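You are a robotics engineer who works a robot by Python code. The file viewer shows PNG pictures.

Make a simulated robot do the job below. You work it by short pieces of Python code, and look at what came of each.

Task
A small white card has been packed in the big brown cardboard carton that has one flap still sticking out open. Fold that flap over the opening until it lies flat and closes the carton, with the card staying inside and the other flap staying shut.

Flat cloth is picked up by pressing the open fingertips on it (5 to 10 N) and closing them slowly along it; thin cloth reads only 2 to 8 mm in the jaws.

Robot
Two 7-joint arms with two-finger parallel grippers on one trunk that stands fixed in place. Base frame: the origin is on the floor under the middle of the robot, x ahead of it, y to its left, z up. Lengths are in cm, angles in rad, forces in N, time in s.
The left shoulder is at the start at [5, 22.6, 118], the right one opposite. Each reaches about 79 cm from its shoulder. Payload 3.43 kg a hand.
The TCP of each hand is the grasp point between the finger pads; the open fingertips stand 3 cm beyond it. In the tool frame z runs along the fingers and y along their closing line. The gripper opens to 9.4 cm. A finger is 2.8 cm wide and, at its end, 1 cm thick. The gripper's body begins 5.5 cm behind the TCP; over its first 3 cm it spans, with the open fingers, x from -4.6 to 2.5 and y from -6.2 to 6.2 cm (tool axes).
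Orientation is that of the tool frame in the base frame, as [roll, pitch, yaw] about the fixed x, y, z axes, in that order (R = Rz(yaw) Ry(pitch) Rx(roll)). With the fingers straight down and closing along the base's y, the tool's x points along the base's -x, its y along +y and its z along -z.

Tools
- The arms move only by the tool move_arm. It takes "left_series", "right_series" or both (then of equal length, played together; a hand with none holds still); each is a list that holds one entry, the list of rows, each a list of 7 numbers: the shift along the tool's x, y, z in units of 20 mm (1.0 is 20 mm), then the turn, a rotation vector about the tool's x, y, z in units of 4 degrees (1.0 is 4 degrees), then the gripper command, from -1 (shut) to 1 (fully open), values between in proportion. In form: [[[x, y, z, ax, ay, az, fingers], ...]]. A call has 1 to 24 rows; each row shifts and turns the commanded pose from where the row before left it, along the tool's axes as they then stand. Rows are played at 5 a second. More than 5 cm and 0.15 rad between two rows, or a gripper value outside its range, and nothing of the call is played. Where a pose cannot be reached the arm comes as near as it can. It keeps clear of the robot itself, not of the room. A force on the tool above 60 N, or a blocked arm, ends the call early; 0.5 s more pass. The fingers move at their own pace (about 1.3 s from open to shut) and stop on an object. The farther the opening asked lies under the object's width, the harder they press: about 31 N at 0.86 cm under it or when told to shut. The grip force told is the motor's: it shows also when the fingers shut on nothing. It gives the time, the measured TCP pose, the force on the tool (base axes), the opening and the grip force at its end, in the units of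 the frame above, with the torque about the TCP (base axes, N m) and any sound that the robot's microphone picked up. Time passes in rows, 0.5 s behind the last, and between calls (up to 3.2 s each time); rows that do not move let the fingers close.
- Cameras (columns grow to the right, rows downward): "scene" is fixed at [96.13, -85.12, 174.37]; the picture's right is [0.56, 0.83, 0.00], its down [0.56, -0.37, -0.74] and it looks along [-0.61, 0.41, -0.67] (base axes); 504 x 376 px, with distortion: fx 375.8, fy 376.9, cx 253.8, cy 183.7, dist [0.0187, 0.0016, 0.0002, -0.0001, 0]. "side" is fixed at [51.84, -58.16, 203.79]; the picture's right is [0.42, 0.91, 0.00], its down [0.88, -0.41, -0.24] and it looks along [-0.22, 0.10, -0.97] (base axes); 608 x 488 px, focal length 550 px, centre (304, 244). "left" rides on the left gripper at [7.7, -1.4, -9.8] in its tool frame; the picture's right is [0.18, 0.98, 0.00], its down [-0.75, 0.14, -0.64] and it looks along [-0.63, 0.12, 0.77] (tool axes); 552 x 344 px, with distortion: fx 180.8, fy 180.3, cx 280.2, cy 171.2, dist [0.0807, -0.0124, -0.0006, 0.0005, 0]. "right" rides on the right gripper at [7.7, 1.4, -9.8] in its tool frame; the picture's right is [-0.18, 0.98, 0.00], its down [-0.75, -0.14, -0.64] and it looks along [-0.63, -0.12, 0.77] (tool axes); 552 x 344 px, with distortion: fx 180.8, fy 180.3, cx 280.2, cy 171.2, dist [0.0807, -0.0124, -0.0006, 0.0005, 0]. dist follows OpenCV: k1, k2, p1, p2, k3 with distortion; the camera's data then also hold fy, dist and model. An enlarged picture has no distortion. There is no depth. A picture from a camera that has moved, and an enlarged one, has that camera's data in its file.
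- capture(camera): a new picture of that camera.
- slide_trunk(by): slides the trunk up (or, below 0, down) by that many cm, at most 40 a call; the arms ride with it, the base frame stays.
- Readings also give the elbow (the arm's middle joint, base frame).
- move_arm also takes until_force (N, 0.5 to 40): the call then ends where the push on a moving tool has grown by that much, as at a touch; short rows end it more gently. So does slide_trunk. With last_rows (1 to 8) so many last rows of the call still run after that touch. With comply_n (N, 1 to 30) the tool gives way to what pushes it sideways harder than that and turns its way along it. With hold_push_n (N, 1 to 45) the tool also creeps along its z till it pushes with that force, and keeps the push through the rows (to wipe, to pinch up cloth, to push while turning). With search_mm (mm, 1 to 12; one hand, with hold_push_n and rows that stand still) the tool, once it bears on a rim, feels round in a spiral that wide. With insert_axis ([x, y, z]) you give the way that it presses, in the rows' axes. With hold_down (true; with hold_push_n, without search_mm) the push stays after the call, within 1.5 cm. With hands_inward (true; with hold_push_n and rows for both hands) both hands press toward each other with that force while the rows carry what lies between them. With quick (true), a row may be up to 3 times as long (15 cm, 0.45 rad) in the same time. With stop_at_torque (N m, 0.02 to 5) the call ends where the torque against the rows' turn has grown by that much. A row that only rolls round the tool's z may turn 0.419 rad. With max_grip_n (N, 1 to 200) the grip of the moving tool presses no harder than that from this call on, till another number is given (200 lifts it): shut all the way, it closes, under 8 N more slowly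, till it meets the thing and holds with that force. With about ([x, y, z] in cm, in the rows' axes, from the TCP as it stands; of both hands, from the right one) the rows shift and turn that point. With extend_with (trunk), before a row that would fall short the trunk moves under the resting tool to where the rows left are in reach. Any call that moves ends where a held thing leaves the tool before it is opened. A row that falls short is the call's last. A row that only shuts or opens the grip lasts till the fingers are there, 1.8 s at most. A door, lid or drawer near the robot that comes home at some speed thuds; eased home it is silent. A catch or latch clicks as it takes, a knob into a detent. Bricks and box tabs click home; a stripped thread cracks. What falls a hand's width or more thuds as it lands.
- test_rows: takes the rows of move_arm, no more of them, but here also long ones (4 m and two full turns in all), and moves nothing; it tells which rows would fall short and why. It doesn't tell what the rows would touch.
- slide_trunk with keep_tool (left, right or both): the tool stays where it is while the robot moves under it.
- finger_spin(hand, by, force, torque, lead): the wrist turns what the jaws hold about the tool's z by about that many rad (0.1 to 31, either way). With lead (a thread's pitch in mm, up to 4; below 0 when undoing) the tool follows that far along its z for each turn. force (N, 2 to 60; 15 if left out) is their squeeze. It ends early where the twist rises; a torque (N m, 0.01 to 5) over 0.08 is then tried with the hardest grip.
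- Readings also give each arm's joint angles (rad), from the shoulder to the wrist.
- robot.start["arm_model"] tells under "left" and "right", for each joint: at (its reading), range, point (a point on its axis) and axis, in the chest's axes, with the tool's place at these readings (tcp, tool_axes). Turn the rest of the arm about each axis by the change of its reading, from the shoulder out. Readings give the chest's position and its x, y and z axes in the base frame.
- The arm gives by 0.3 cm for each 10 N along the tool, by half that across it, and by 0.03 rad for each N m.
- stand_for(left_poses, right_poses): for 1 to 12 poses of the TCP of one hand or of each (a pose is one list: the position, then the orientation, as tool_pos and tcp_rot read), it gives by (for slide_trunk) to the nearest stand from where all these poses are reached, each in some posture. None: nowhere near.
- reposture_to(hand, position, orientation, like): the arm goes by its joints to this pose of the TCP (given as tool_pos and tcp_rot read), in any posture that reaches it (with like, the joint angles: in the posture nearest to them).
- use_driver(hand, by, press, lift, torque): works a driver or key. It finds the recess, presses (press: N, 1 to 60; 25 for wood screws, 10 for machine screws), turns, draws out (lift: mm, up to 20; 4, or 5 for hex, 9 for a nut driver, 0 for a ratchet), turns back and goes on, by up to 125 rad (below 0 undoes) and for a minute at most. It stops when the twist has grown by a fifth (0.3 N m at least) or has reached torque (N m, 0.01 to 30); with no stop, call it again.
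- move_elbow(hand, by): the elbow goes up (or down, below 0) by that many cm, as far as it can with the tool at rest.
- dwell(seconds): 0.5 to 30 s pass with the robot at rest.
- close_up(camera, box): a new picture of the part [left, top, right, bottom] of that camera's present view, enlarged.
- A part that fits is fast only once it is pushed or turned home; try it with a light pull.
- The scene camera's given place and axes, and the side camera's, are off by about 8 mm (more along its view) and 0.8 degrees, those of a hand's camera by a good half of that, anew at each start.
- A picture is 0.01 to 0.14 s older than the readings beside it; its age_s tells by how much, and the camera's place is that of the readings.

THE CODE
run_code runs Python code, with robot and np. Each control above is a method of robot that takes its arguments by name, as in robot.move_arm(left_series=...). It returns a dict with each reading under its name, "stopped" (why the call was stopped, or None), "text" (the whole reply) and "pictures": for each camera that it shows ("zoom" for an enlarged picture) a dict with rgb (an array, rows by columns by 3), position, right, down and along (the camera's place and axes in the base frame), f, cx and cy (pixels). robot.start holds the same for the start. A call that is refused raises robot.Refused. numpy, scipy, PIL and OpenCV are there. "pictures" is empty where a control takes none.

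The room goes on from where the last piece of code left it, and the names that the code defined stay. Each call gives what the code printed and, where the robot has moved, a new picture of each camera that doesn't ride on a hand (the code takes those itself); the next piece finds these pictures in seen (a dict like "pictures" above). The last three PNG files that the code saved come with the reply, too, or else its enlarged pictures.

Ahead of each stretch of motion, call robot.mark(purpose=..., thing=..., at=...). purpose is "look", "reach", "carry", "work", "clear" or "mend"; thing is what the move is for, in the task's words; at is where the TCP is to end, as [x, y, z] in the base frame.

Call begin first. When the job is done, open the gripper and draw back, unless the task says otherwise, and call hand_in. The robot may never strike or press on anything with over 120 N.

Request:
begin()

```text
The code runs in /workdir/runs/start0.
clock: 0.0
left_tool_pos: [27.97, -5.01, 136.42]
left_tcp_rot: [-3.141, -0.002, -3.14]
left_ft_force: [-0.2, -1.0, -0.1]
left_ft_torque: [-0.01, -0.01, 0.01]
left_width: 9.4
left_grip_force: 0.0
left_joint angles: [2.438, 0.005, -1.335, 1.192, -0.766, 2.011, -1.655]
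left_elbow: [24.2, 20.47, 141.33]
right_tool_pos: [17.93, -21.94, 135.3]
right_tcp_rot: [3.141, 0.002, -3.141]
right_ft_force: [0.2, 0.5, -0.2]
right_ft_torque: [0.0, 0.03, 0.0]
right_width: 9.4
right_grip_force: 0.0
right_joint angles: [0.223, 2.393, 0.827, 1.878, -0.316, 1.974, -2.241]
right_elbow: [1.07, -42.27, 141.03]
trunk travel left (down, up): [-20.8, 5.9]
chest position: [-0.03, 0.04, 118.04]
chest axes: [[1.0, 0.0, 0.0], [0.0, 1.0, 0.0], [0.0, 0.0, 1.0]]
at 0 s; pictures: scene, side
```

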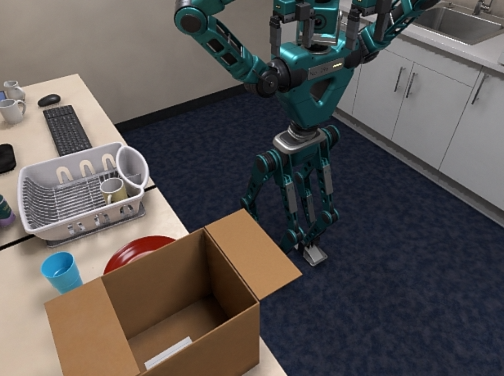

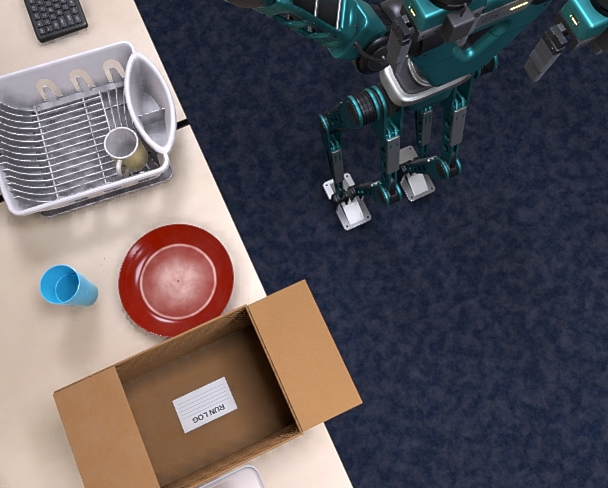

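```python
from PIL import Image
import cv2
s=robot.start
print(s.keys())
for k,p in s['pictures'].items():
    print(k,{a:b for a,b in p.items() if a!='rgb'})
print(s['arm_model'])
a=robot.close_up(camera='scene',box=[30,170,330,376])
b=robot.close_up(camera='side',box=[30,250,390,488])
for n,r in (('a',a),('b',b)):
    p=r['pictures']['zoom']; print(p['rgb'].shape,{a:b for a,b in p.items() if a!='rgb'})
    Image.fromarray(p['rgb']).save(n+'.png')
```

```text
dict_keys(['stopped', 'text', 'clock', 'left_tool_pos', 'left_tcp_rot', 'left_ft_force', 'left_ft_torque', 'left_width', 'left_grip_force', 'left_joint angles', 'left_elbow', 'right_tool_pos', 'right_tcp_rot', 'right_ft_force', 'right_ft_torque', 'right_width', 'right_grip_force', 'right_joint angles', 'right_elbow', 'trunk travel left (down, up)', 'chest position', 'chest axes', 'pictures', 'arm_model'])
scene {'position': array([ 96.13, -85.12, 174.37]), 'right': array([0.5569, 0.8306, 0.    ]), 'down': array([ 0.5585, -0.3745, -0.7402]), 'along': array([-0.6148,  0.4122, -0.6724]), 'f': 375.8, 'cx': 253.8, 'cy': 183.7, 'fy': 376.9, 'dist': array([ 0.0187,  0.0016,  0.0002, -0.0001,  0.    ]), 'model': 'radial', 'age_s': 0.083}
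right {'position': array([ 10.3 , -20.6 , 145.15]), 'right': array([ 0.1827,  0.9832, -0.0017]), 'down': array([ 0.754, -0.139,  0.642]), 'along': array([ 0.6309, -0.1186, -0.7667]), 'f': 180.8, 'cx': 280.2, 'cy': 171.2, 'fy': 180.3, 'dist': array([ 0.0807, -0.0124, -0.0006,  0.0005,  0.    ]), 'model': 'radial', 'age_s': 0.087}
left {'position': array([ 20.29,  -6.4 , 146.1 ]), 'right': array([-1.859e-01,  9.826e-01,  6.000e-04]), 'down': array([0.7547, 0.1423, 0.6406]), 'along': array([ 0.6292,  0.1195, -0.768 ]), 'f': 180.8, 'cx': 280.2, 'cy': 171.2, 'fy': 180.3, 'dist': array([ 0.0807, -0.0124, -0.0006,  0.0005,  0.    ]), 'model': 'radial', 'age_s': 0.106}
side {'position': array([ 51.84, -58.16, 203.79]), 'right': array([0.4208, 0.9071, 0.    ]), 'down': array([ 0.88  , -0.4082, -0.243 ]), 'along': array([-0.2204,  0.1022, -0.97  ]), 'f': 549.7, 'cx': 304.0, 'cy': 244.0, 'age_s': 0.079}
{'left': {'at': [2.4377, 0.00541, -1.3357, 1.19119, -0.76637, 2.00992, -1.65544], 'range': [[-1.15192, 2.96706], [-0.40143, 2.56563], [-2.56563, 2.56563], [0.03491, 2.51327], [-2.86234, 2.86234], [-2.00713, 2.00713], [-3.00197, 3.00197]], 'point': [[5.0, 16.12, 0.0], [5.0, 22.56, 0.0], [10.9, 22.61, 6.95], [24.31, 20.78, 23.47], [26.38, 13.03, 28.78], [27.94, -4.98, 37.3], [27.93, -4.99, 31.8]], 'axis': [[0.0, -1.0, 0.0], [-0.7623, 0.0, 0.6472], [-0.6472, -0.0054, -0.7623], [0.7422, -0.2329, -0.6284], [-0.0781, 0.9013, -0.4262], [0.9963, 0.0856, -0.0014], [0.0013, 0.0013, 1.0]], 'slides': [False, False, False, False, False, False, False], 'tcp': [27.92, -5.01, 18.3], 'tool_axes': [[-1.0, -0.0011, 0.0013], [-0.0011, 1.0, -0.0013], [-0.0013, -0.0013, -1.0]]}, 'right': {'at': [0.22358, 2.39337, 0.82816, 1.87867, -0.31556, 1.97344, -2.24153], 'range': [[-1.15192, 2.96706], [-0.40143, 2.56563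], [-2.56563, 2.56563], [0.03491, 2.51327], [-2.86234, 2.86234], [-2.00713, 2.00713], [-3.00197, 3.00197]], 'point': [[5.0, -16.12, 0.0], [5.0, -22.56, 0.0], [3.52, -28.76, 6.51], [1.16, -42.15, 22.99], [6.56, -36.34, 28.43], [17.99, -21.94, 36.26], [17.99, -21.94, 30.76]], 'axis': [[0.0, -1.0, 0.0], [-0.9751, 0.0, -0.2217], [-0.1625, -0.6804, 0.7146], [-0.8203, 0.4956, 0.2854], [0.5718, 0.7206, 0.3921], [-0.7833, 0.6216, -0.0002], [0.0003, 0.0001, -1.0]], 'slides': [False, False, False, False, False, False, False], 'tcp': [18.0, -21.93, 17.26], 'tool_axes': [[-1.0, 0.0001, -0.0003], [0.0001, 1.0, 0.0001], [0.0003, 0.0001, -1.0]]}}
(376, 504, 3) {'position': array([ 96.13, -85.12, 174.37]), 'right': array([0.5569, 0.8306, 0.    ]), 'down': array([ 0.5585, -0.3745, -0.7402]), 'along': array([-0.6148,  0.4122, -0.6724]), 'f': 634.7, 'cx': 375.3, 'cy': 51.6, 'age_s': 0.083}
(488, 608, 3) {'position': array([ 51.84, -58.16, 203.79]), 'right': array([0.4208, 0.9071, 0.    ]), 'down': array([ 0.88  , -0.4082, -0.243 ]), 'along': array([-0.2204,  0.1022, -0.97  ]), 'f': 928.3, 'cx': 462.8, 'cy': 75.9, 'age_s': 0.079}
at 0 s; pictures: a.png, b.png
```

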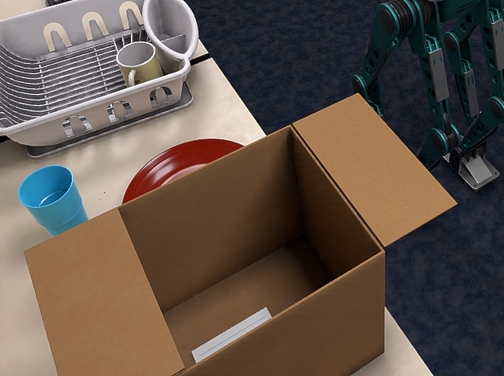

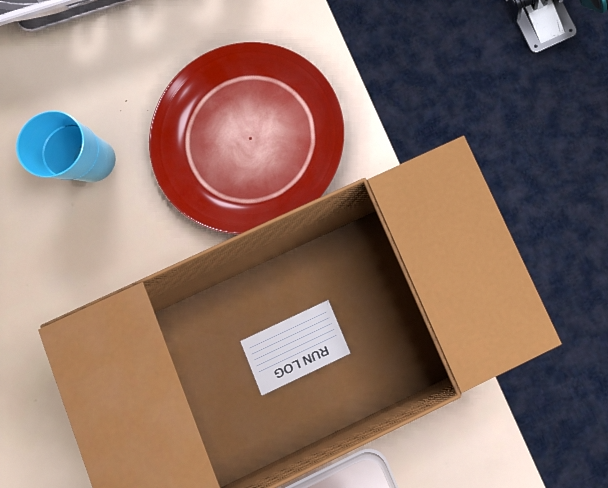

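```python
def ray(p,u,v):
    fy=p.get('fy',p['f'])
    if 'dist' in p:
        K=np.array([[p['f'],0,p['cx']],[0,fy,p['cy']],[0,0,1]])
        x,y=cv2.undistortPoints(np.array([[[u,v]]],float),K,np.array(p['dist']))[0,0]
    else:
        x=(u-p['cx'])/p['f'];y=(v-p['cy'])/fy
    d=x*p['right']+y*p['down']+p['along']
    return p['position'],d/np.linalg.norm(d)
def tri(*rs):
    A=np.zeros((3,3));b=np.zeros(3)
    for o,d in rs:
        M=np.eye(3)-np.outer(d,d);A+=M;b+=M@o
    X=np.linalg.solve(A,b)
    return X,[round(float(np.linalg.norm(np.cross(X-o,d))),2) for o,d in rs]
def proj(p,X):
    d=np.array(X,float)-p['position'];z=d@p['along']
    x=d@p['right']/z;y=d@p['down']/z
    if 'dist' in p:
        k=p['dist'];r=x*x+y*y;f=1+k[0]*r+k[1]*r*r
        x,y=x*f+2*k[2]*x*y+k[3]*(r+2*x*x),y*f+k[2]*(r+2*y*y)+2*k[3]*x*y
    return np.array([p['cx']+p['f']*x,p['cy']+p.get('fy',p['f'])*y])
def atz(p,u,v,z):
    o,d=ray(p,u,v);return o+d*(z-o[2])/d[2]
np.set_printoptions(precision=2,suppress=True)
A=a['pictures']['zoom'];B=b['pictures']['zoom']
pts={'hingeN':((292,124),(367,179)),'hingeF':((384,247),(461,393)),'tipN':((358,93),(465,136)),'tipF':((457,203),(561,344)),'shutTipN':((118,208),(143,282)),'shutHingeN':((24,252),(40,328))}
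for k,(u,v) in pts.items():
    print(k,*tri(ray(A,*u),ray(B,*v)))
c=robot.close_up(camera='scene',box=[180,195,320,315])
d=robot.close_up(camera='side',box=[215,270,415,440])
C=c['pictures']['zoom'];D=d['pictures']['zoom']
Image.fromarray(C['rgb']).resize((1008,752),Image.LANCZOS).save('a.png');Image.fromarray(D['rgb']).resize((1216,976),Image.LANCZOS).save('b.png')
Image.fromarray(np.vstack([s['pictures']['left']['rgb'],s['pictures']['right']['rgb']])).save('c.png')
```

```text
hingeN [ 35.38 -60.96 101.51] [1.12, 1.12]
hingeF [ 60.19 -61.03 101.32] [1.12, 1.12]
tipN [ 35.6  -49.17 101.63] [1.09, 1.09]
tipF [ 60.29 -49.29 101.55] [1.23, 1.23]
shutTipN [ 35.18 -87.42 101.  ] [0.98, 0.98]
shutHingeN [ 34.9  -99.34 100.66] [0.78, 0.78]
at 0 s; pictures: a.png, b.png, c.png
```

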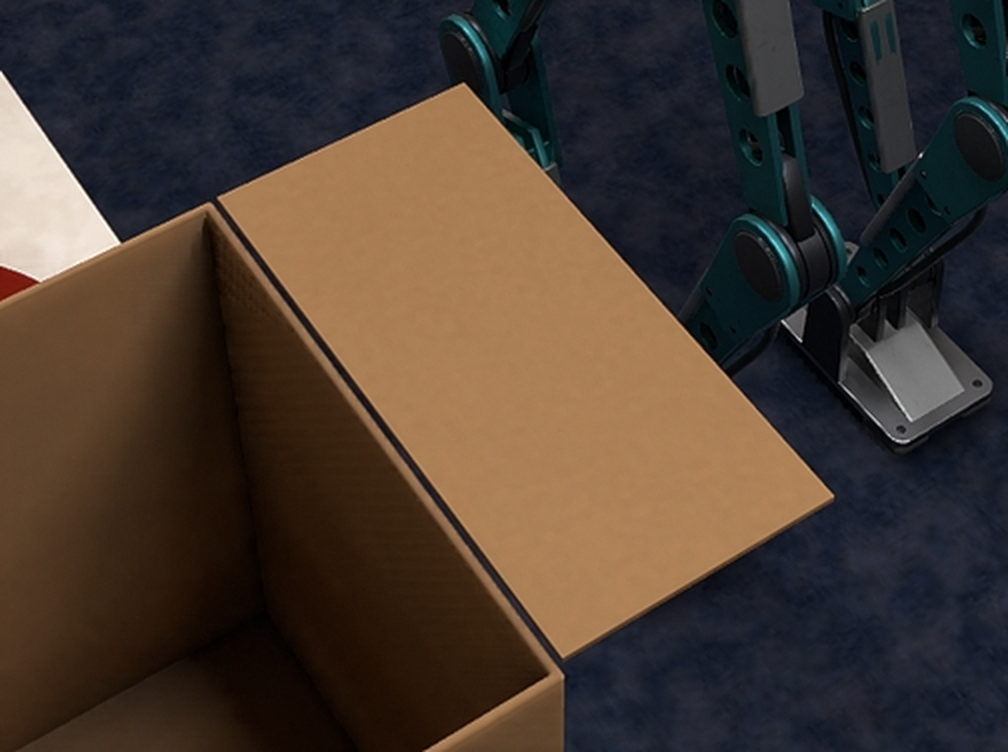

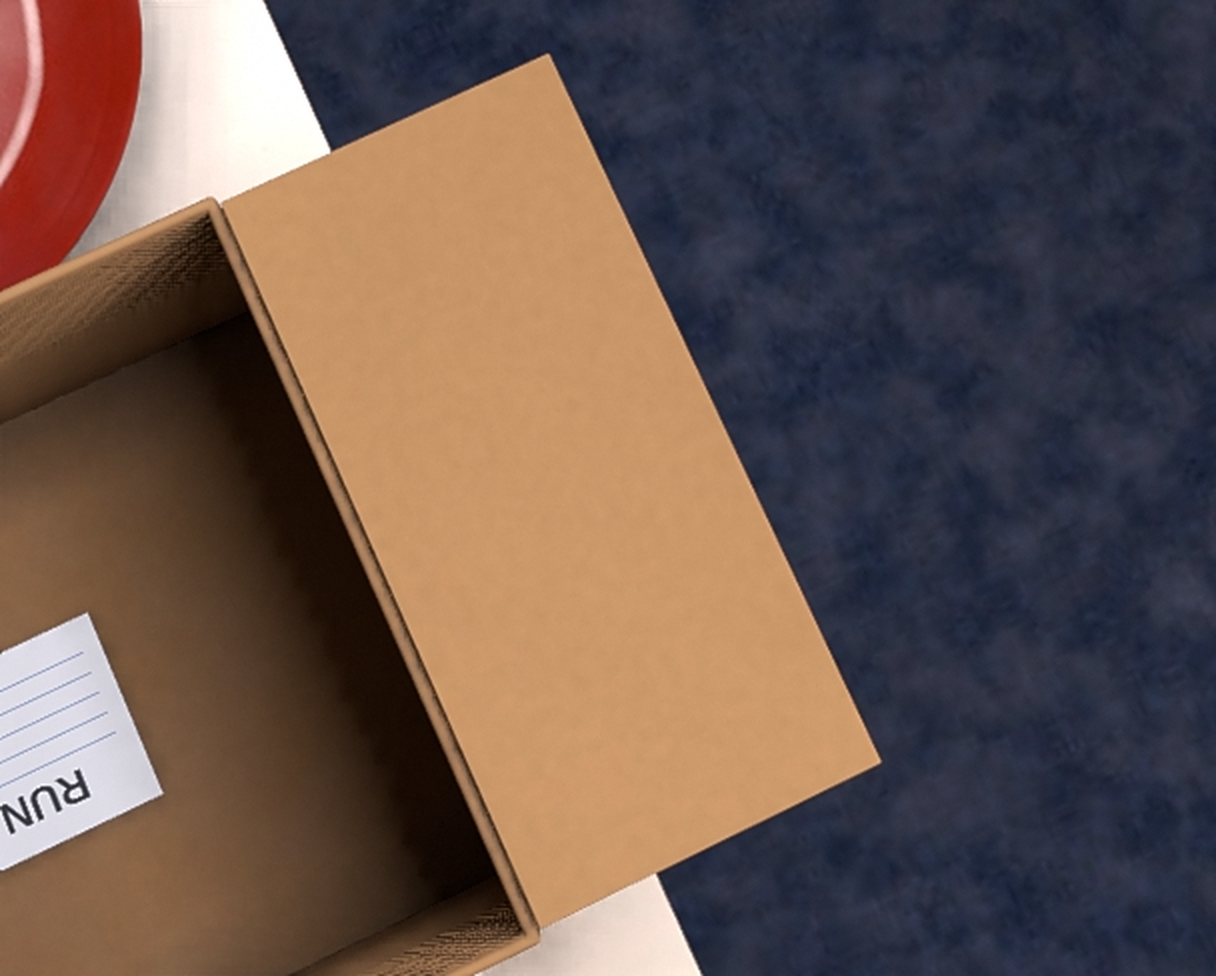

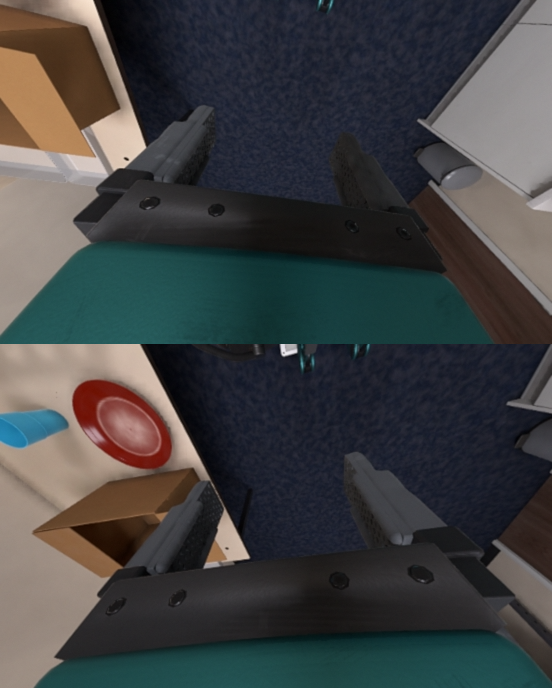

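```python
e=robot.close_up(camera='left',box=[0,0,240,190])
f=robot.close_up(camera='right',box=[20,100,260,250])
E=e['pictures']['zoom'];F=f['pictures']['zoom']
for p in (E,F): print(p['rgb'].shape,{a:b for a,b in p.items() if a!='rgb'})
def sv(p,n,k=2):
    h,w=p['rgb'].shape[:2];Image.fromarray(p['rgb']).resize((w*k,h*k),Image.LANCZOS).save(n)
sv(E,'a.png');sv(F,'b.png')
```

```text
(347, 552, 3) {'position': array([ 20.29,  -6.4 , 146.1 ]), 'right': array([-0.19,  0.98,  0.  ]), 'down': array([0.75, 0.14, 0.64]), 'along': array([ 0.63,  0.12, -0.77]), 'f': 346.8, 'cx': 504.5, 'cy': 310.4, 'age_s': 0.106}
(347, 552, 3) {'position': array([ 10.3 , -20.6 , 145.15]), 'right': array([ 0.18,  0.98, -0.  ]), 'down': array([ 0.75, -0.14,  0.64]), 'along': array([ 0.63, -0.12, -0.77]), 'f': 422.4, 'cx': 575.7, 'cy': 164.5, 'age_s': 0.087}
at 0 s; pictures: a.png, b.png
```

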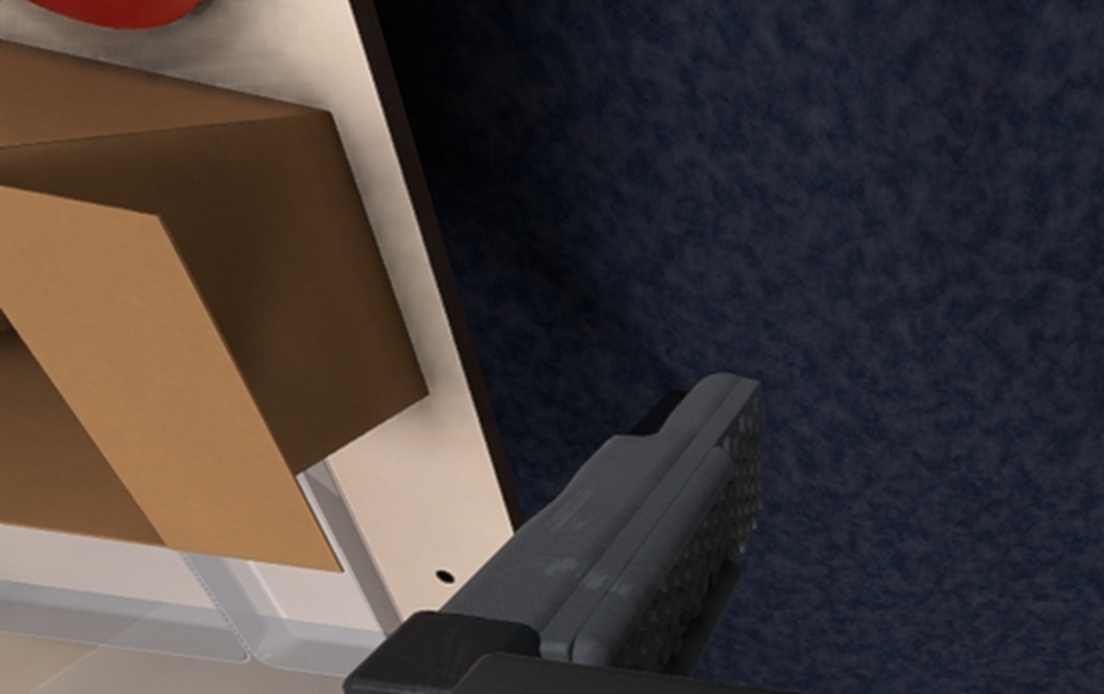

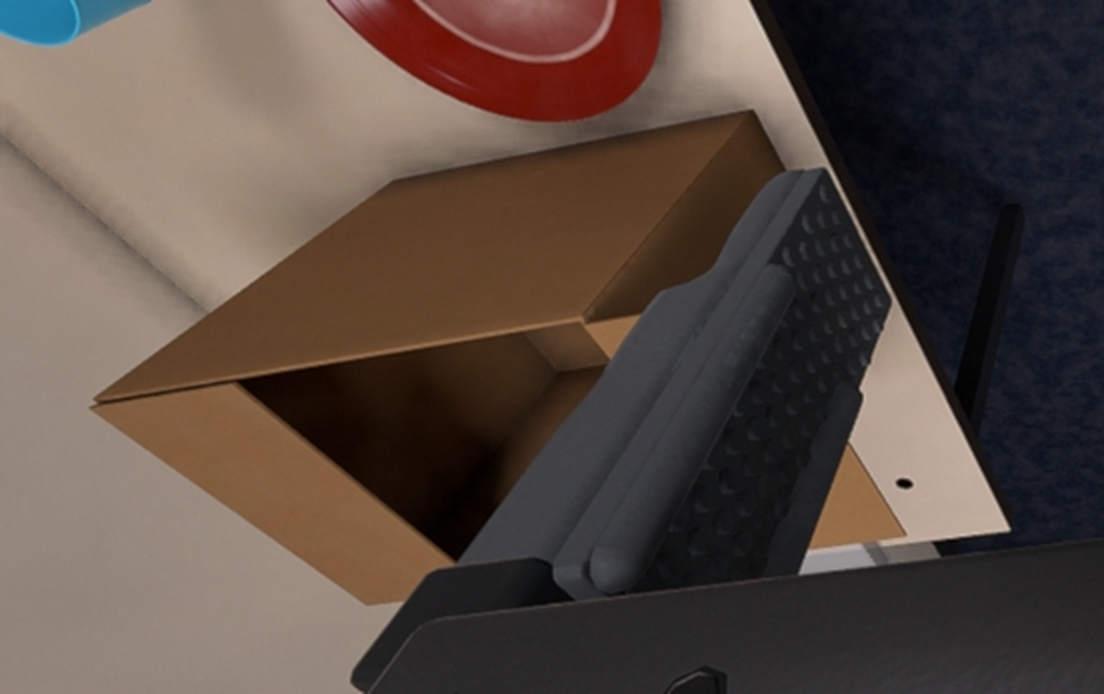

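```python
def h(p,u,v): return ray(p,(u+.5)/2-.5,(v+.5)/2-.5)
obs={'tipN':[h(C,463,83),h(D,549,54),h(E,160,214)],
'tipF':[h(C,833,496),h(D,881,761),h(E,342,571),h(F,906,535)],
'hingeN':[h(C,217,197),h(D,221,203),h(F,585,323)],
'hingeF':[h(C,563,656),h(D,541,928),h(E,165,546)],
'shutHN':[ray(A,24,252),ray(B,40,328),h(F,91,407)],
'shutTN':[ray(A,118,208),ray(B,143,282),h(F,237,383)],
'botN':[h(E,331,111),h(F,752,110)],
'botF':[h(E,428,393),ray(A,384,351)]}
for k,r in obs.items():
    print(k,*tri(*r))
    if len(r)>2:
        for i in range(len(r)): print('    drop',i,*tri(*(r[:i]+r[i+1:])))
```

```text
tipN [ 35.97 -49.71 103.01] [1.43, 1.01, 0.49]
    drop 0 [ 35.47 -50.18 103.34] [0.31, 0.31]
    drop 1 [ 36.42 -49.4  103.1 ] [0.94, 0.94]
    drop 2 [ 35.54 -49.22 101.66] [1.14, 1.14]
tipF [ 60.56 -49.94 103.66] [1.54, 1.27, 0.88, 0.94]
    drop 0 [ 59.63 -49.84 104.46] [0.67, 0.66, 1.0]
    drop 1 [ 61.18 -49.99 103.58] [1.04, 1.35, 0.64]
    drop 2 [ 60.84 -49.88 103.92] [1.31, 1.58, 0.56]
    drop 3 [ 60.33 -49.9  102.94] [1.61, 1.01, 0.71]
hingeN [ 36.57 -61.36 104.14] [1.36, 1.34, 0.5]
    drop 0 [ 35.95 -61.38 105.21] [0.61, 0.61]
    drop 1 [ 37.41 -61.31 104.09] [0.72, 0.72]
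    drop 2 [ 35.46 -60.96 101.74] [1.09, 1.09]
hingeF [ 60.2  -61.45 103.06] [1.62, 0.86, 0.84]
    drop 0 [ 59.43 -61.77 103.63] [0.06, 0.06]
    drop 1 [ 60.66 -61.33 103.17] [1.21, 1.21]
    drop 2 [ 60.18 -60.95 101.42] [1.13, 1.13]
shutHN [ 36.71 -98.38 104.33] [1.35, 1.47, 0.73]
    drop 0 [ 36.12 -97.64 105.76] [0.74, 0.74]
    drop 1 [ 37.65 -98.37 104.36] [0.71, 0.71]
    drop 2 [ 34.9  -99.34 100.66] [0.78, 0.78]
shutTN [ 36.75 -87.   104.22] [1.39, 1.46, 0.65]
    drop 0 [ 36.16 -86.61 105.49] [0.74, 0.74]
    drop 1 [ 37.67 -86.92 104.22] [0.73, 0.73]
    drop 2 [ 35.18 -87.42 101.  ] [0.98, 0.98]
botN [ 35.1  -59.88  77.07] [0.79, 0.79]
botF [ 61.12 -61.44  73.16] [1.23, 1.23]
at 0 s; pictures: none, as the robot has not moved
```

```python
from scipy.spatial.transform import Rotation as Rot
g=robot.close_up(camera='scene',box=[255,0,400,75]);G=g['pictures']['zoom']
hh=robot.close_up(camera='side',box=[370,0,608,110]);H=hh['pictures']['zoom']
def tips(r,hand):
    R=Rot.from_euler('xyz',r[hand+'_tcp_rot']).as_matrix();p=np.array(r[hand+'_tool_pos']);w=r[hand+'_width']/2
    return [p+R@np.array([0,sg*(w+.5),3]) for sg in (-1,1)]
def draw(p,P,n,k=2):
    hgt,w=p['rgb'].shape[:2];im=np.array(Image.fromarray(p['rgb']).resize((w*k,hgt*k),Image.LANCZOS))
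    for X in P:
        u=(proj(p,X)+.5)*k-.5;cv2.circle(im,(int(round(u[0])),int(round(u[1]))),3,(255,0,0),-1)
    Image.fromarray(im).save(n)
T=tips(s,'left')+tips(s,'right');print(T)
draw(G,T,'a.png');draw(H,T,'b.png')
```

```text
[array([ 27.97, -10.21, 133.42]), array([ 27.96,   0.19, 133.42]), array([ 17.94, -27.14, 132.3 ]), array([ 17.93, -16.74, 132.3 ])]
at 0 s; pictures: a.png, b.png
```

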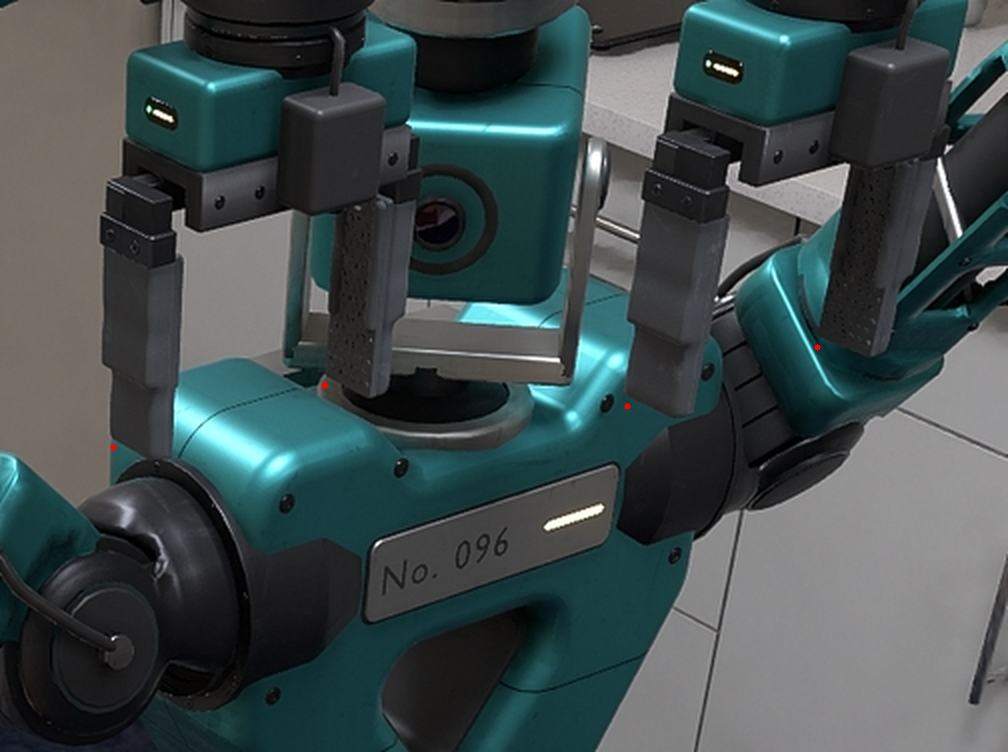

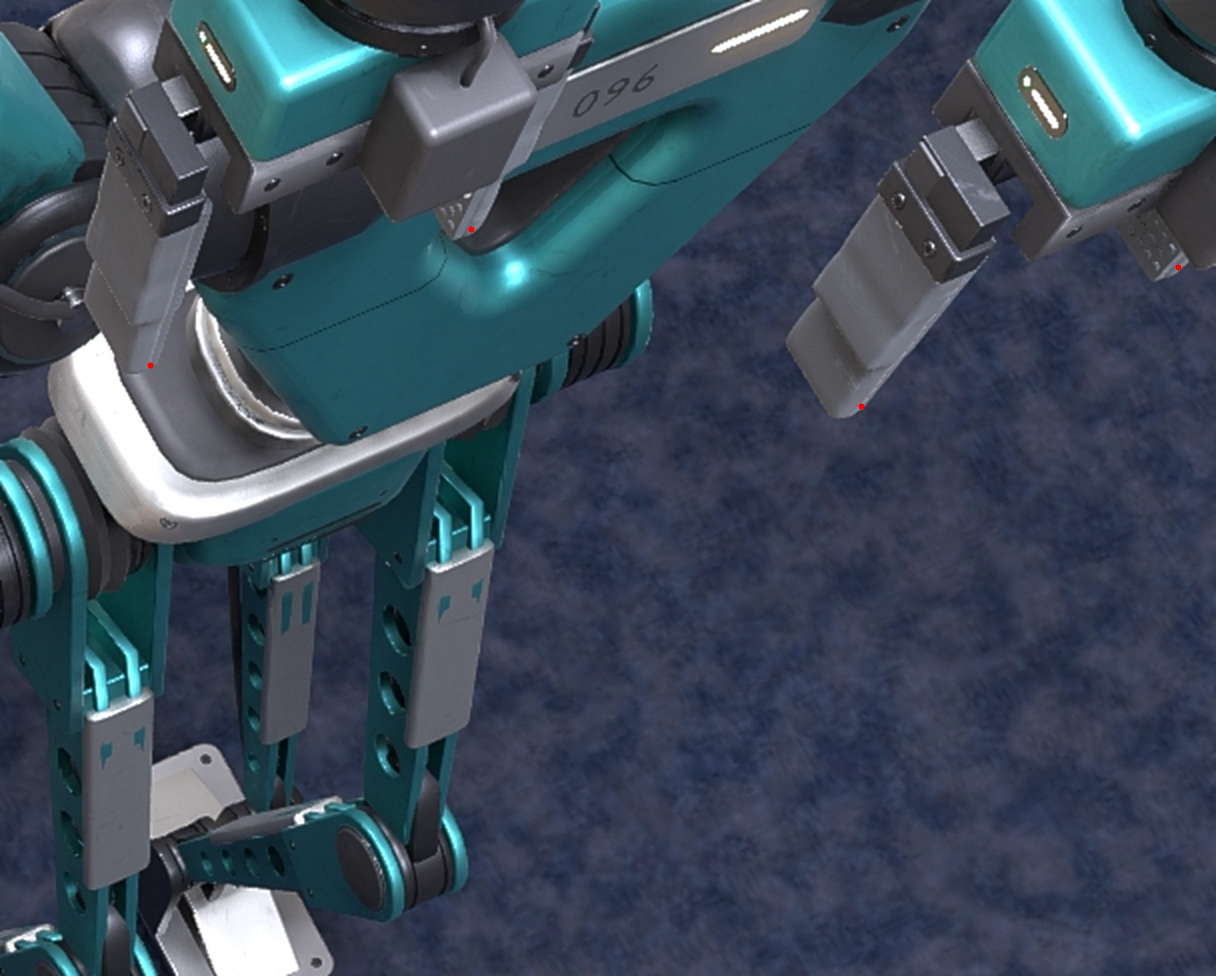

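```python
from scipy.optimize import least_squares
cams=['scene','side','left','right']
def corr(p,e):
    R=Rot.from_rotvec(e[3:]).as_matrix();q=dict(p)
    q['position']=p['position']+e[:3]
    for k in('right','down','along'):q[k]=R@p[k]
    return q
def hp(u,v):return np.array([(u+.5)/2-.5,(v+.5)/2-.5])
def model(g):
    x0,y0,z0,yaw,W,L,Lf,ang,Hh=g
    R=Rot.from_euler('z',yaw).as_matrix();o=np.array([x0,y0,z0])
    m={'hingeN':[0,0,0],'hingeF':[W,0,0],'tipN':[0,Lf*np.cos(ang),Lf*np.sin(ang)],'tipF':[W,Lf*np.cos(ang),Lf*np.sin(ang)],
       'shutHN':[0,-L,0],'shutTN':[0,-L+Lf,0],'botN':[-.2,0,-Hh],'botF':[W+.2,0,-Hh],'botNB':[-.2,-L,-Hh],'shutHF':[W,-L,0]}
    m={k:o+R@np.array(v) for k,v in m.items()}
    for i in range(4):m['t%d'%i]=T[i]
    return m
O=[('tipN',0,C,hp(463,83)),('tipN',1,D,hp(549,54)),('tipN',2,E,hp(160,214)),
('tipF',0,C,hp(833,496)),('tipF',1,D,hp(881,761)),('tipF',2,E,hp(342,571)),('tipF',3,F,hp(906,535)),
('hingeN',0,C,hp(217,197)),('hingeN',1,D,hp(221,203)),('hingeN',3,F,hp(585,323)),
('hingeF',0,C,hp(563,656)),('hingeF',1,D,hp(541,928)),('hingeF',2,E,hp(165,546)),
('shutHN',0,A,(24,252)),('shutHN',1,B,(40,328)),('shutHN',3,F,hp(91,407)),
('shutTN',0,A,(118,208)),('shutTN',1,B,(143,282)),('shutTN',3,F,hp(237,383)),('shutHF',3,F,hp(367,604)),
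('botN',2,E,hp(331,111)),('botN',3,F,hp(752,110)),('botF',2,E,hp(428,393)),('botF',0,A,(384,351)),('botNB',3,F,hp(394,181)),
('t0',0,G,hp(663,407)),('t1',0,G,hp(854,346)),('t2',0,G,hp(142,449)),('t3',0,G,hp(358,388)),('t0',1,H,hp(823,376)),('t2',1,H,hp(122,340))]
def res(v):
    m=model(v[:9]);es=v[9:].reshape(4,6);r=[]
    for k,ci,p,uv in O:
        q=corr(p,es[ci]);dist=np.linalg.norm(m[k]-p['position'])
        r+=list((proj(q,m[k])-uv)/p['f']*dist/0.2)
    for i in range(4):
        sc=1 if i<2 else .6
        r+=list(es[i,:3]/(.6*sc))+list(es[i,3:]/(np.radians(.55)*sc))
    return np.array(r)
v0=np.r_[35.5,-61,103,0,24.7,38,11.8,0,26,np.zeros(24)]
sol=least_squares(res,v0);cov=np.linalg.inv(sol.jac.T@sol.jac)
np.set_printoptions(precision=3)
print(sol.x[:9],np.sqrt(np.diag(cov))[:9]);print(sol.x[9:].reshape(4,6));print(np.round(sol.fun,1))
M=model(sol.x[:9]);ES=sol.x[9:].reshape(4,6)
for k in M:print(k,M[k])
print('table edge',atz(corr(B,ES[1]),326,0,M['botN'][2]),atz(corr(B,ES[1]),543,487,M['botN'][2]))
```

```text
[ 36.537 -61.637 103.714   0.     24.258  37.209  11.618  -0.022  30.011] [0.227 0.218 0.318 0.004 0.133 0.21  0.094 0.012 0.213]
[[-0.783 -0.144 -0.103 -0.006  0.005  0.003]
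 [ 0.638  0.165  0.425  0.001 -0.008 -0.001]
 [ 0.18   0.032  0.284  0.001 -0.003  0.011]
 [-0.048  0.127 -0.362  0.006  0.003 -0.007]]
[ 0.   0.3 -0.1 -0.2 -0.8 -0.5  0.2  0.   0.1 -0.2  0.1 -0.1 -0.2 -0.9
 -0.5  0.4 -0.4 -0.  -0.   0.7 -0.3  0.4 -0.3  0.1  0.5  1.   0.1 -0.3
 -0.4  0.8  0.  -0.3 -0.  -0.9  0.8 -0.4 -0.1 -0.3  0.  -0.4  0.2  0.7
  1.4  0.7  0.1 -0.9  0.5  0.  -0.8  0.3 -0.2 -0.1 -0.2 -0.1  0.5  0.4
 -0.3 -0.1  0.6  0.5 -0.1 -0.4 -1.3 -0.2 -0.2 -0.7  0.5  0.3  1.1  0.3
  0.7  0.1 -0.8 -0.1  0.5  0.1  0.8  0.1 -0.5  1.9 -0.1  0.4 -1.   1.
  0.6 -1.3]
hingeN [ 36.537 -61.637 103.714]
hingeF [ 60.795 -61.633 103.714]
tipN [ 36.534 -50.022 103.458]
tipF [ 60.793 -50.018 103.458]
shutHN [ 36.544 -98.846 103.714]
shutTN [ 36.541 -87.228 103.714]
botN [ 36.337 -61.637  73.703]
botF [ 60.995 -61.633  73.703]
botNB [ 36.344 -98.846  73.703]
shutHF [ 60.802 -98.841 103.714]
t0 [ 27.972 -10.212 133.423]
t1 [ 27.956   0.188 133.417]
t2 [ 17.939 -27.138 132.297]
t3 [ 17.933 -16.738 132.303]
table edge [  4.943 -57.568  73.703] [ 78.429 -57.943  73.703]
at 0 s; pictures: none, as the robot has not moved
```

```python
def Rt(t,yaw):
    t,yaw=np.radians([t,yaw]);z=np.array([np.sin(yaw)*np.cos(t),-np.cos(yaw)*np.cos(t),-np.sin(t)]);x=np.array([-np.cos(yaw),-np.sin(yaw),0])
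    return np.c_[x,np.cross(z,x),z]
def pose(r,hand='right'):return np.array(r[hand+'_tool_pos']),Rot.from_euler('xyz',r[hand+'_tcp_rot']).as_matrix()
def rows(p0,P,g=-1):
    out=[];p,R=p0
    for i,(q,Q) in enumerate(P):
        gi=g[i] if hasattr(g,'__len__') else g
        out.append([float(v) for v in np.r_[R.T@(q-p)/2,np.degrees(Rot.from_matrix(R.T@Q).as_rotvec())/4,gi]]);p,R=q,Q
    return out
def mx(rw):
    rw=np.array(rw);return np.linalg.norm(rw[:,:3],axis=1).max()*2,np.radians(np.linalg.norm(rw[:,3:6],axis=1).max()*4)
HY,HZ=-61.75,103.55;YAW=30;XC=47.5
V=np.array([[a_,b_,3] for a_ in(-1.4,1.4) for b_ in(-1,1)])
def arc(th,r=8.5,gap=0.15):
    t=np.interp(th,[0,40,180],[8,10,58]);R=Rt(t,YAW);a_=np.radians(th)
    u=np.array([0,np.cos(a_),np.sin(a_)]);n=np.array([0,-np.sin(a_),np.cos(a_)])
    tipc=R@np.array([0,0,3]);lead=((V@R.T-tipc)@n).max()
    return np.array([XC,HY,HZ])+r*u-(lead+gap)*n-tipc,R
p0,R0=pose(s)
pe,Re=arc(0);pe=pe+np.array([0,0.3,-2.8])
print(pe)
N=20;AP=[]
b0,b1,b2,b3=p0,p0+np.array([14,-10,-8]),pe+np.array([-4,14,-1]),pe
for i in range(1,N+1):
    u=i/N;u=0.6*(3*u*u-2*u**3)+0.4*u
    q=(1-u)**3*b0+3*u*(1-u)**2*b1+3*u*u*(1-u)*b2+u**3*b3
    w=min(1,u/0.95)
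    AP.append((q,Rt(90+(8-90)*w,YAW*w)))
for q,Q in AP:print(q,'tip',q+3*Q[:,2],'wrist',q-19*Q[:,2])
rw=rows((p0,R0),AP);print(mx(rw))
print(robot.test_rows(right_series=[rw])['text'])
SW=[arc(t) for t in np.linspace(0,180,13)]
for q,Q in SW:print(q,q-19*Q[:,2])
print(robot.test_rows(right_series=[rows((p0,R0),AP[1::2]+SW)])['text'])
```

```text
[ 46.015 -50.377 100.027]
[ 18.946 -22.661 134.68 ] tip [ 18.947 -22.771 131.682] wrist [ 18.936 -21.964 153.667]
[ 20.277 -23.593 133.75 ] tip [ 20.285 -23.849 130.761] wrist [ 20.226 -21.97  152.68 ]
[ 21.87  -24.692 132.464] tip [ 21.893 -25.126 129.495] wrist [ 21.724 -21.945 151.264]
[ 23.666 -25.917 130.792] tip [ 23.716 -26.554 127.861] wrist [ 23.349 -21.885 149.357]
[ 25.611 -27.236 128.727] tip [ 25.703 -28.094 125.854] wrist [ 25.028 -21.8   146.924]
[ 27.648 -28.624 126.291] tip [ 27.799 -29.715 123.501] wrist [ 26.691 -21.712 143.964]
[ 29.724 -30.064 123.536] tip [ 29.952 -31.391 120.856] wrist [ 28.278 -21.658 140.514]
[ 31.791 -31.55  120.545] tip [ 32.114 -33.109 118.002] wrist [ 29.743 -21.681 136.651]
[ 33.803 -33.081 117.423] tip [ 34.238 -34.857 115.044] wrist [ 31.052 -21.83  132.484]
[ 35.722 -34.659 114.289] tip [ 36.281 -36.633 112.1  ] wrist [ 32.186 -22.153 128.149]
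[ 37.515 -36.287 111.268] tip [ 38.206 -38.434 109.29 ] wrist [ 33.139 -22.687 123.794]
[ 39.156 -37.966 108.48 ] tip [ 39.983 -40.257 106.728] wrist [ 33.917 -23.458 119.574]
[ 40.627 -39.691 106.025] tip [ 41.589 -42.094 104.509] wrist [ 34.533 -24.471 115.629]
[ 41.916 -41.446 103.979] tip [ 43.007 -43.931 102.7  ] wrist [ 35.008 -25.708 112.078]
[ 43.02  -43.207 102.382] tip [ 44.229 -45.745 101.336] wrist [ 35.365 -27.129 109.008]
[ 43.942 -44.934 101.238] tip [ 45.255 -47.502 100.412] wrist [ 35.626 -28.671 106.467]
[ 44.689 -46.58  100.51 ] tip [ 46.091 -49.158  99.886] wrist [ 35.812 -30.253 104.464]
[ 45.275 -48.081 100.131] tip [ 46.748 -50.656  99.683] wrist [ 35.942 -31.776 102.968]
[ 45.712 -49.371 100.006] tip [ 47.197 -51.944  99.588] wrist [ 36.304 -33.077 102.65 ]
[ 46.015 -50.377 100.027] tip [ 47.5  -52.95  99.61] wrist [ 36.607 -34.083 102.672]
(np.float64(4.017888719032077), np.float64(0.10402429790596868))
every row is in reach
[ 46.015 -50.677 102.827] [ 36.607 -34.383 105.472]
[ 46.017 -50.63  104.931] [ 36.628 -34.367 107.822]
[ 46.021 -51.114 107.061] [ 36.651 -34.885 110.196]
[ 46.031 -52.162 109.136] [ 36.729 -36.05  112.994]
[ 46.064 -53.756 111.055] [ 36.973 -38.008 116.565]
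[ 46.109 -55.809 112.527] [ 37.301 -40.552 119.645]
[ 46.165 -58.193 113.419] [ 37.711 -43.551 122.087]
[ 46.232 -60.735 113.636] [ 38.201 -46.825 123.784]
[ 46.309 -63.231 113.142] [ 38.765 -50.164 124.69 ]
[ 46.395 -65.316 112.121] [ 39.399 -53.198 124.975]
[ 46.491 -66.982 110.68 ] [ 40.099 -55.911 124.736]
[ 46.594 -68.201 108.852] [ 40.858 -58.266 123.998]
[ 46.705 -68.873 106.774] [ 41.671 -60.154 122.887]
right hand would fall short: row 20, 21, 22, 23 (row 20: joint 2, 7 at its end (1 is at the shoulder); short by 2.1 cm and 0.087 rad; another posture of the arm reaches the last pose; with extend_with the robot looks for a place from which the rows are in reach)
at 0 s; pictures: scene, side
```

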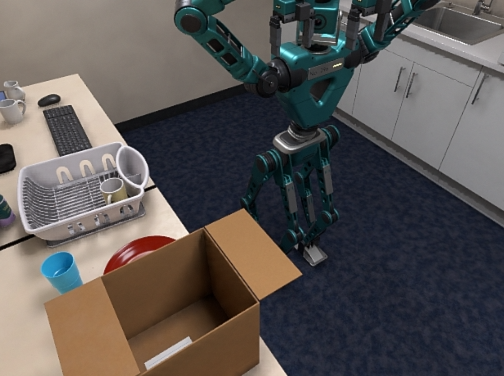

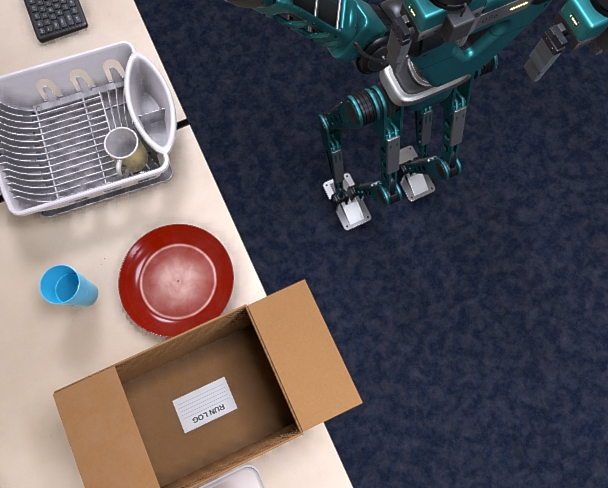

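```python
am=s['arm_model']['right'];q0=np.array(am['at']);rng=np.array(am['range'])
def fk(q,ch=np.array(s['chest position'])):
    R=np.eye(3);t=np.zeros(3);P=[]
    for i in range(7):
        ax=np.array(am['axis'][i]);ax/=np.linalg.norm(ax);pt=np.array(am['point'][i]);P.append(R@pt+t+ch)
        Ri=Rot.from_rotvec(ax*(q[i]-q0[i])).as_matrix();t=t+R@(pt-Ri@pt);R=R@Ri
    return R@np.array(am['tcp'])+t+ch,R@np.array(am['tool_axes']).T,P
def ik(p,R,q):
    def f(x):
        a_,b_,_=fk(x);return np.r_[a_-p,30*Rot.from_matrix(R.T@b_).as_rotvec(),0.3*(x-q)]
    r=least_squares(f,np.clip(q,rng[:,0]+.011,rng[:,1]-.011),bounds=(rng[:,0]+.01,rng[:,1]-.01));return r.x,np.linalg.norm(r.fun[:6])
np.set_printoptions(precision=2)
q=q0
for p,R in AP[1::2]+SW:
    q,er=ik(p,R,q);print(q,round(er,2),fk(q)[2][3])
```

```text
[ 0.17  2.38  0.81  1.91 -0.43  1.98 -2.32] 0.0 [  2.42 -42.34 141.01]
[ 0.09  2.37  0.78  1.97 -0.62  1.95 -2.41] 0.0 [  4.29 -42.69 140.84]
[-0.01  2.36  0.72  2.08 -0.86  1.87 -2.48] 0.0 [  6.63 -43.01 140.5 ]
[-0.14  2.36  0.63  2.19 -1.15  1.75 -2.49] 0.0 [  9.68 -42.98 140.09]
[-0.32  2.4   0.5   2.26 -1.5   1.62 -2.41] 0.0 [ 13.87 -42.32 139.39]
[-0.54  2.45  0.38  2.27 -1.86  1.55 -2.26] 0.0 [ 18.87 -41.24 137.63]
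[-0.75  2.5   0.27  2.2  -2.17  1.54 -2.12] 0.0 [ 23.16 -40.3  134.78]
[-0.9   2.52  0.17  2.1  -2.41  1.56 -2.01] 0.0 [ 25.81 -39.85 131.91]
[-1.    2.53  0.09  2.   -2.57  1.58 -1.94] 0.0 [ 27.02 -39.88 129.86]
[-1.    2.5   0.05  1.94 -2.61  1.52 -1.95] 0.0 [ 26.61 -40.54 129.63]
[-0.89  2.5   0.02  1.98 -2.6   1.5  -2.  ] 0.0 [ 25.09 -40.74 131.84]
[-0.8   2.5  -0.    2.02 -2.58  1.47 -2.05] 0.0 [ 23.76 -40.78 133.54]
[-0.71  2.49 -0.04  2.03 -2.56  1.42 -2.1 ] 0.0 [ 22.17 -40.94 135.13]
[-0.6   2.48 -0.08  2.03 -2.53  1.33 -2.18] 0.0 [ 20.03 -41.29 136.7 ]
[-0.46  2.46 -0.13  2.   -2.44  1.18 -2.31] 0.0 [ 17.27 -41.79 138.15]
[-0.37  2.45 -0.18  1.94 -2.34  1.04 -2.47] 0.0 [ 15.09 -42.22 138.93]
[-0.31  2.43 -0.23  1.85 -2.21  0.9  -2.64] 0.0 [ 13.68 -42.69 139.12]
[-0.28  2.4  -0.26  1.74 -2.04  0.8  -2.85] 0.0 [ 13.   -43.43 138.67]
[-0.38  2.55 -0.4   1.62 -1.73  0.54 -2.99] 0.03 [ 15.83 -40.23 140.3 ]
[-0.44  2.56 -0.47  1.58 -1.68  0.43 -2.99] 2.25 [ 17.15 -40.08 139.73]
[-0.5   2.56 -0.51  1.56 -1.63  0.34 -2.99] 4.34 [ 18.38 -40.14 138.93]
[-0.56  2.56 -0.55  1.54 -1.59  0.26 -2.99] 6.26 [ 19.66 -40.19 138.02]
[-0.61  2.54 -0.55  1.53 -1.57  0.22 -2.99] 8.01 [ 20.42 -40.68 136.98]
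at 0 s; pictures: none, as the robot has not moved
```

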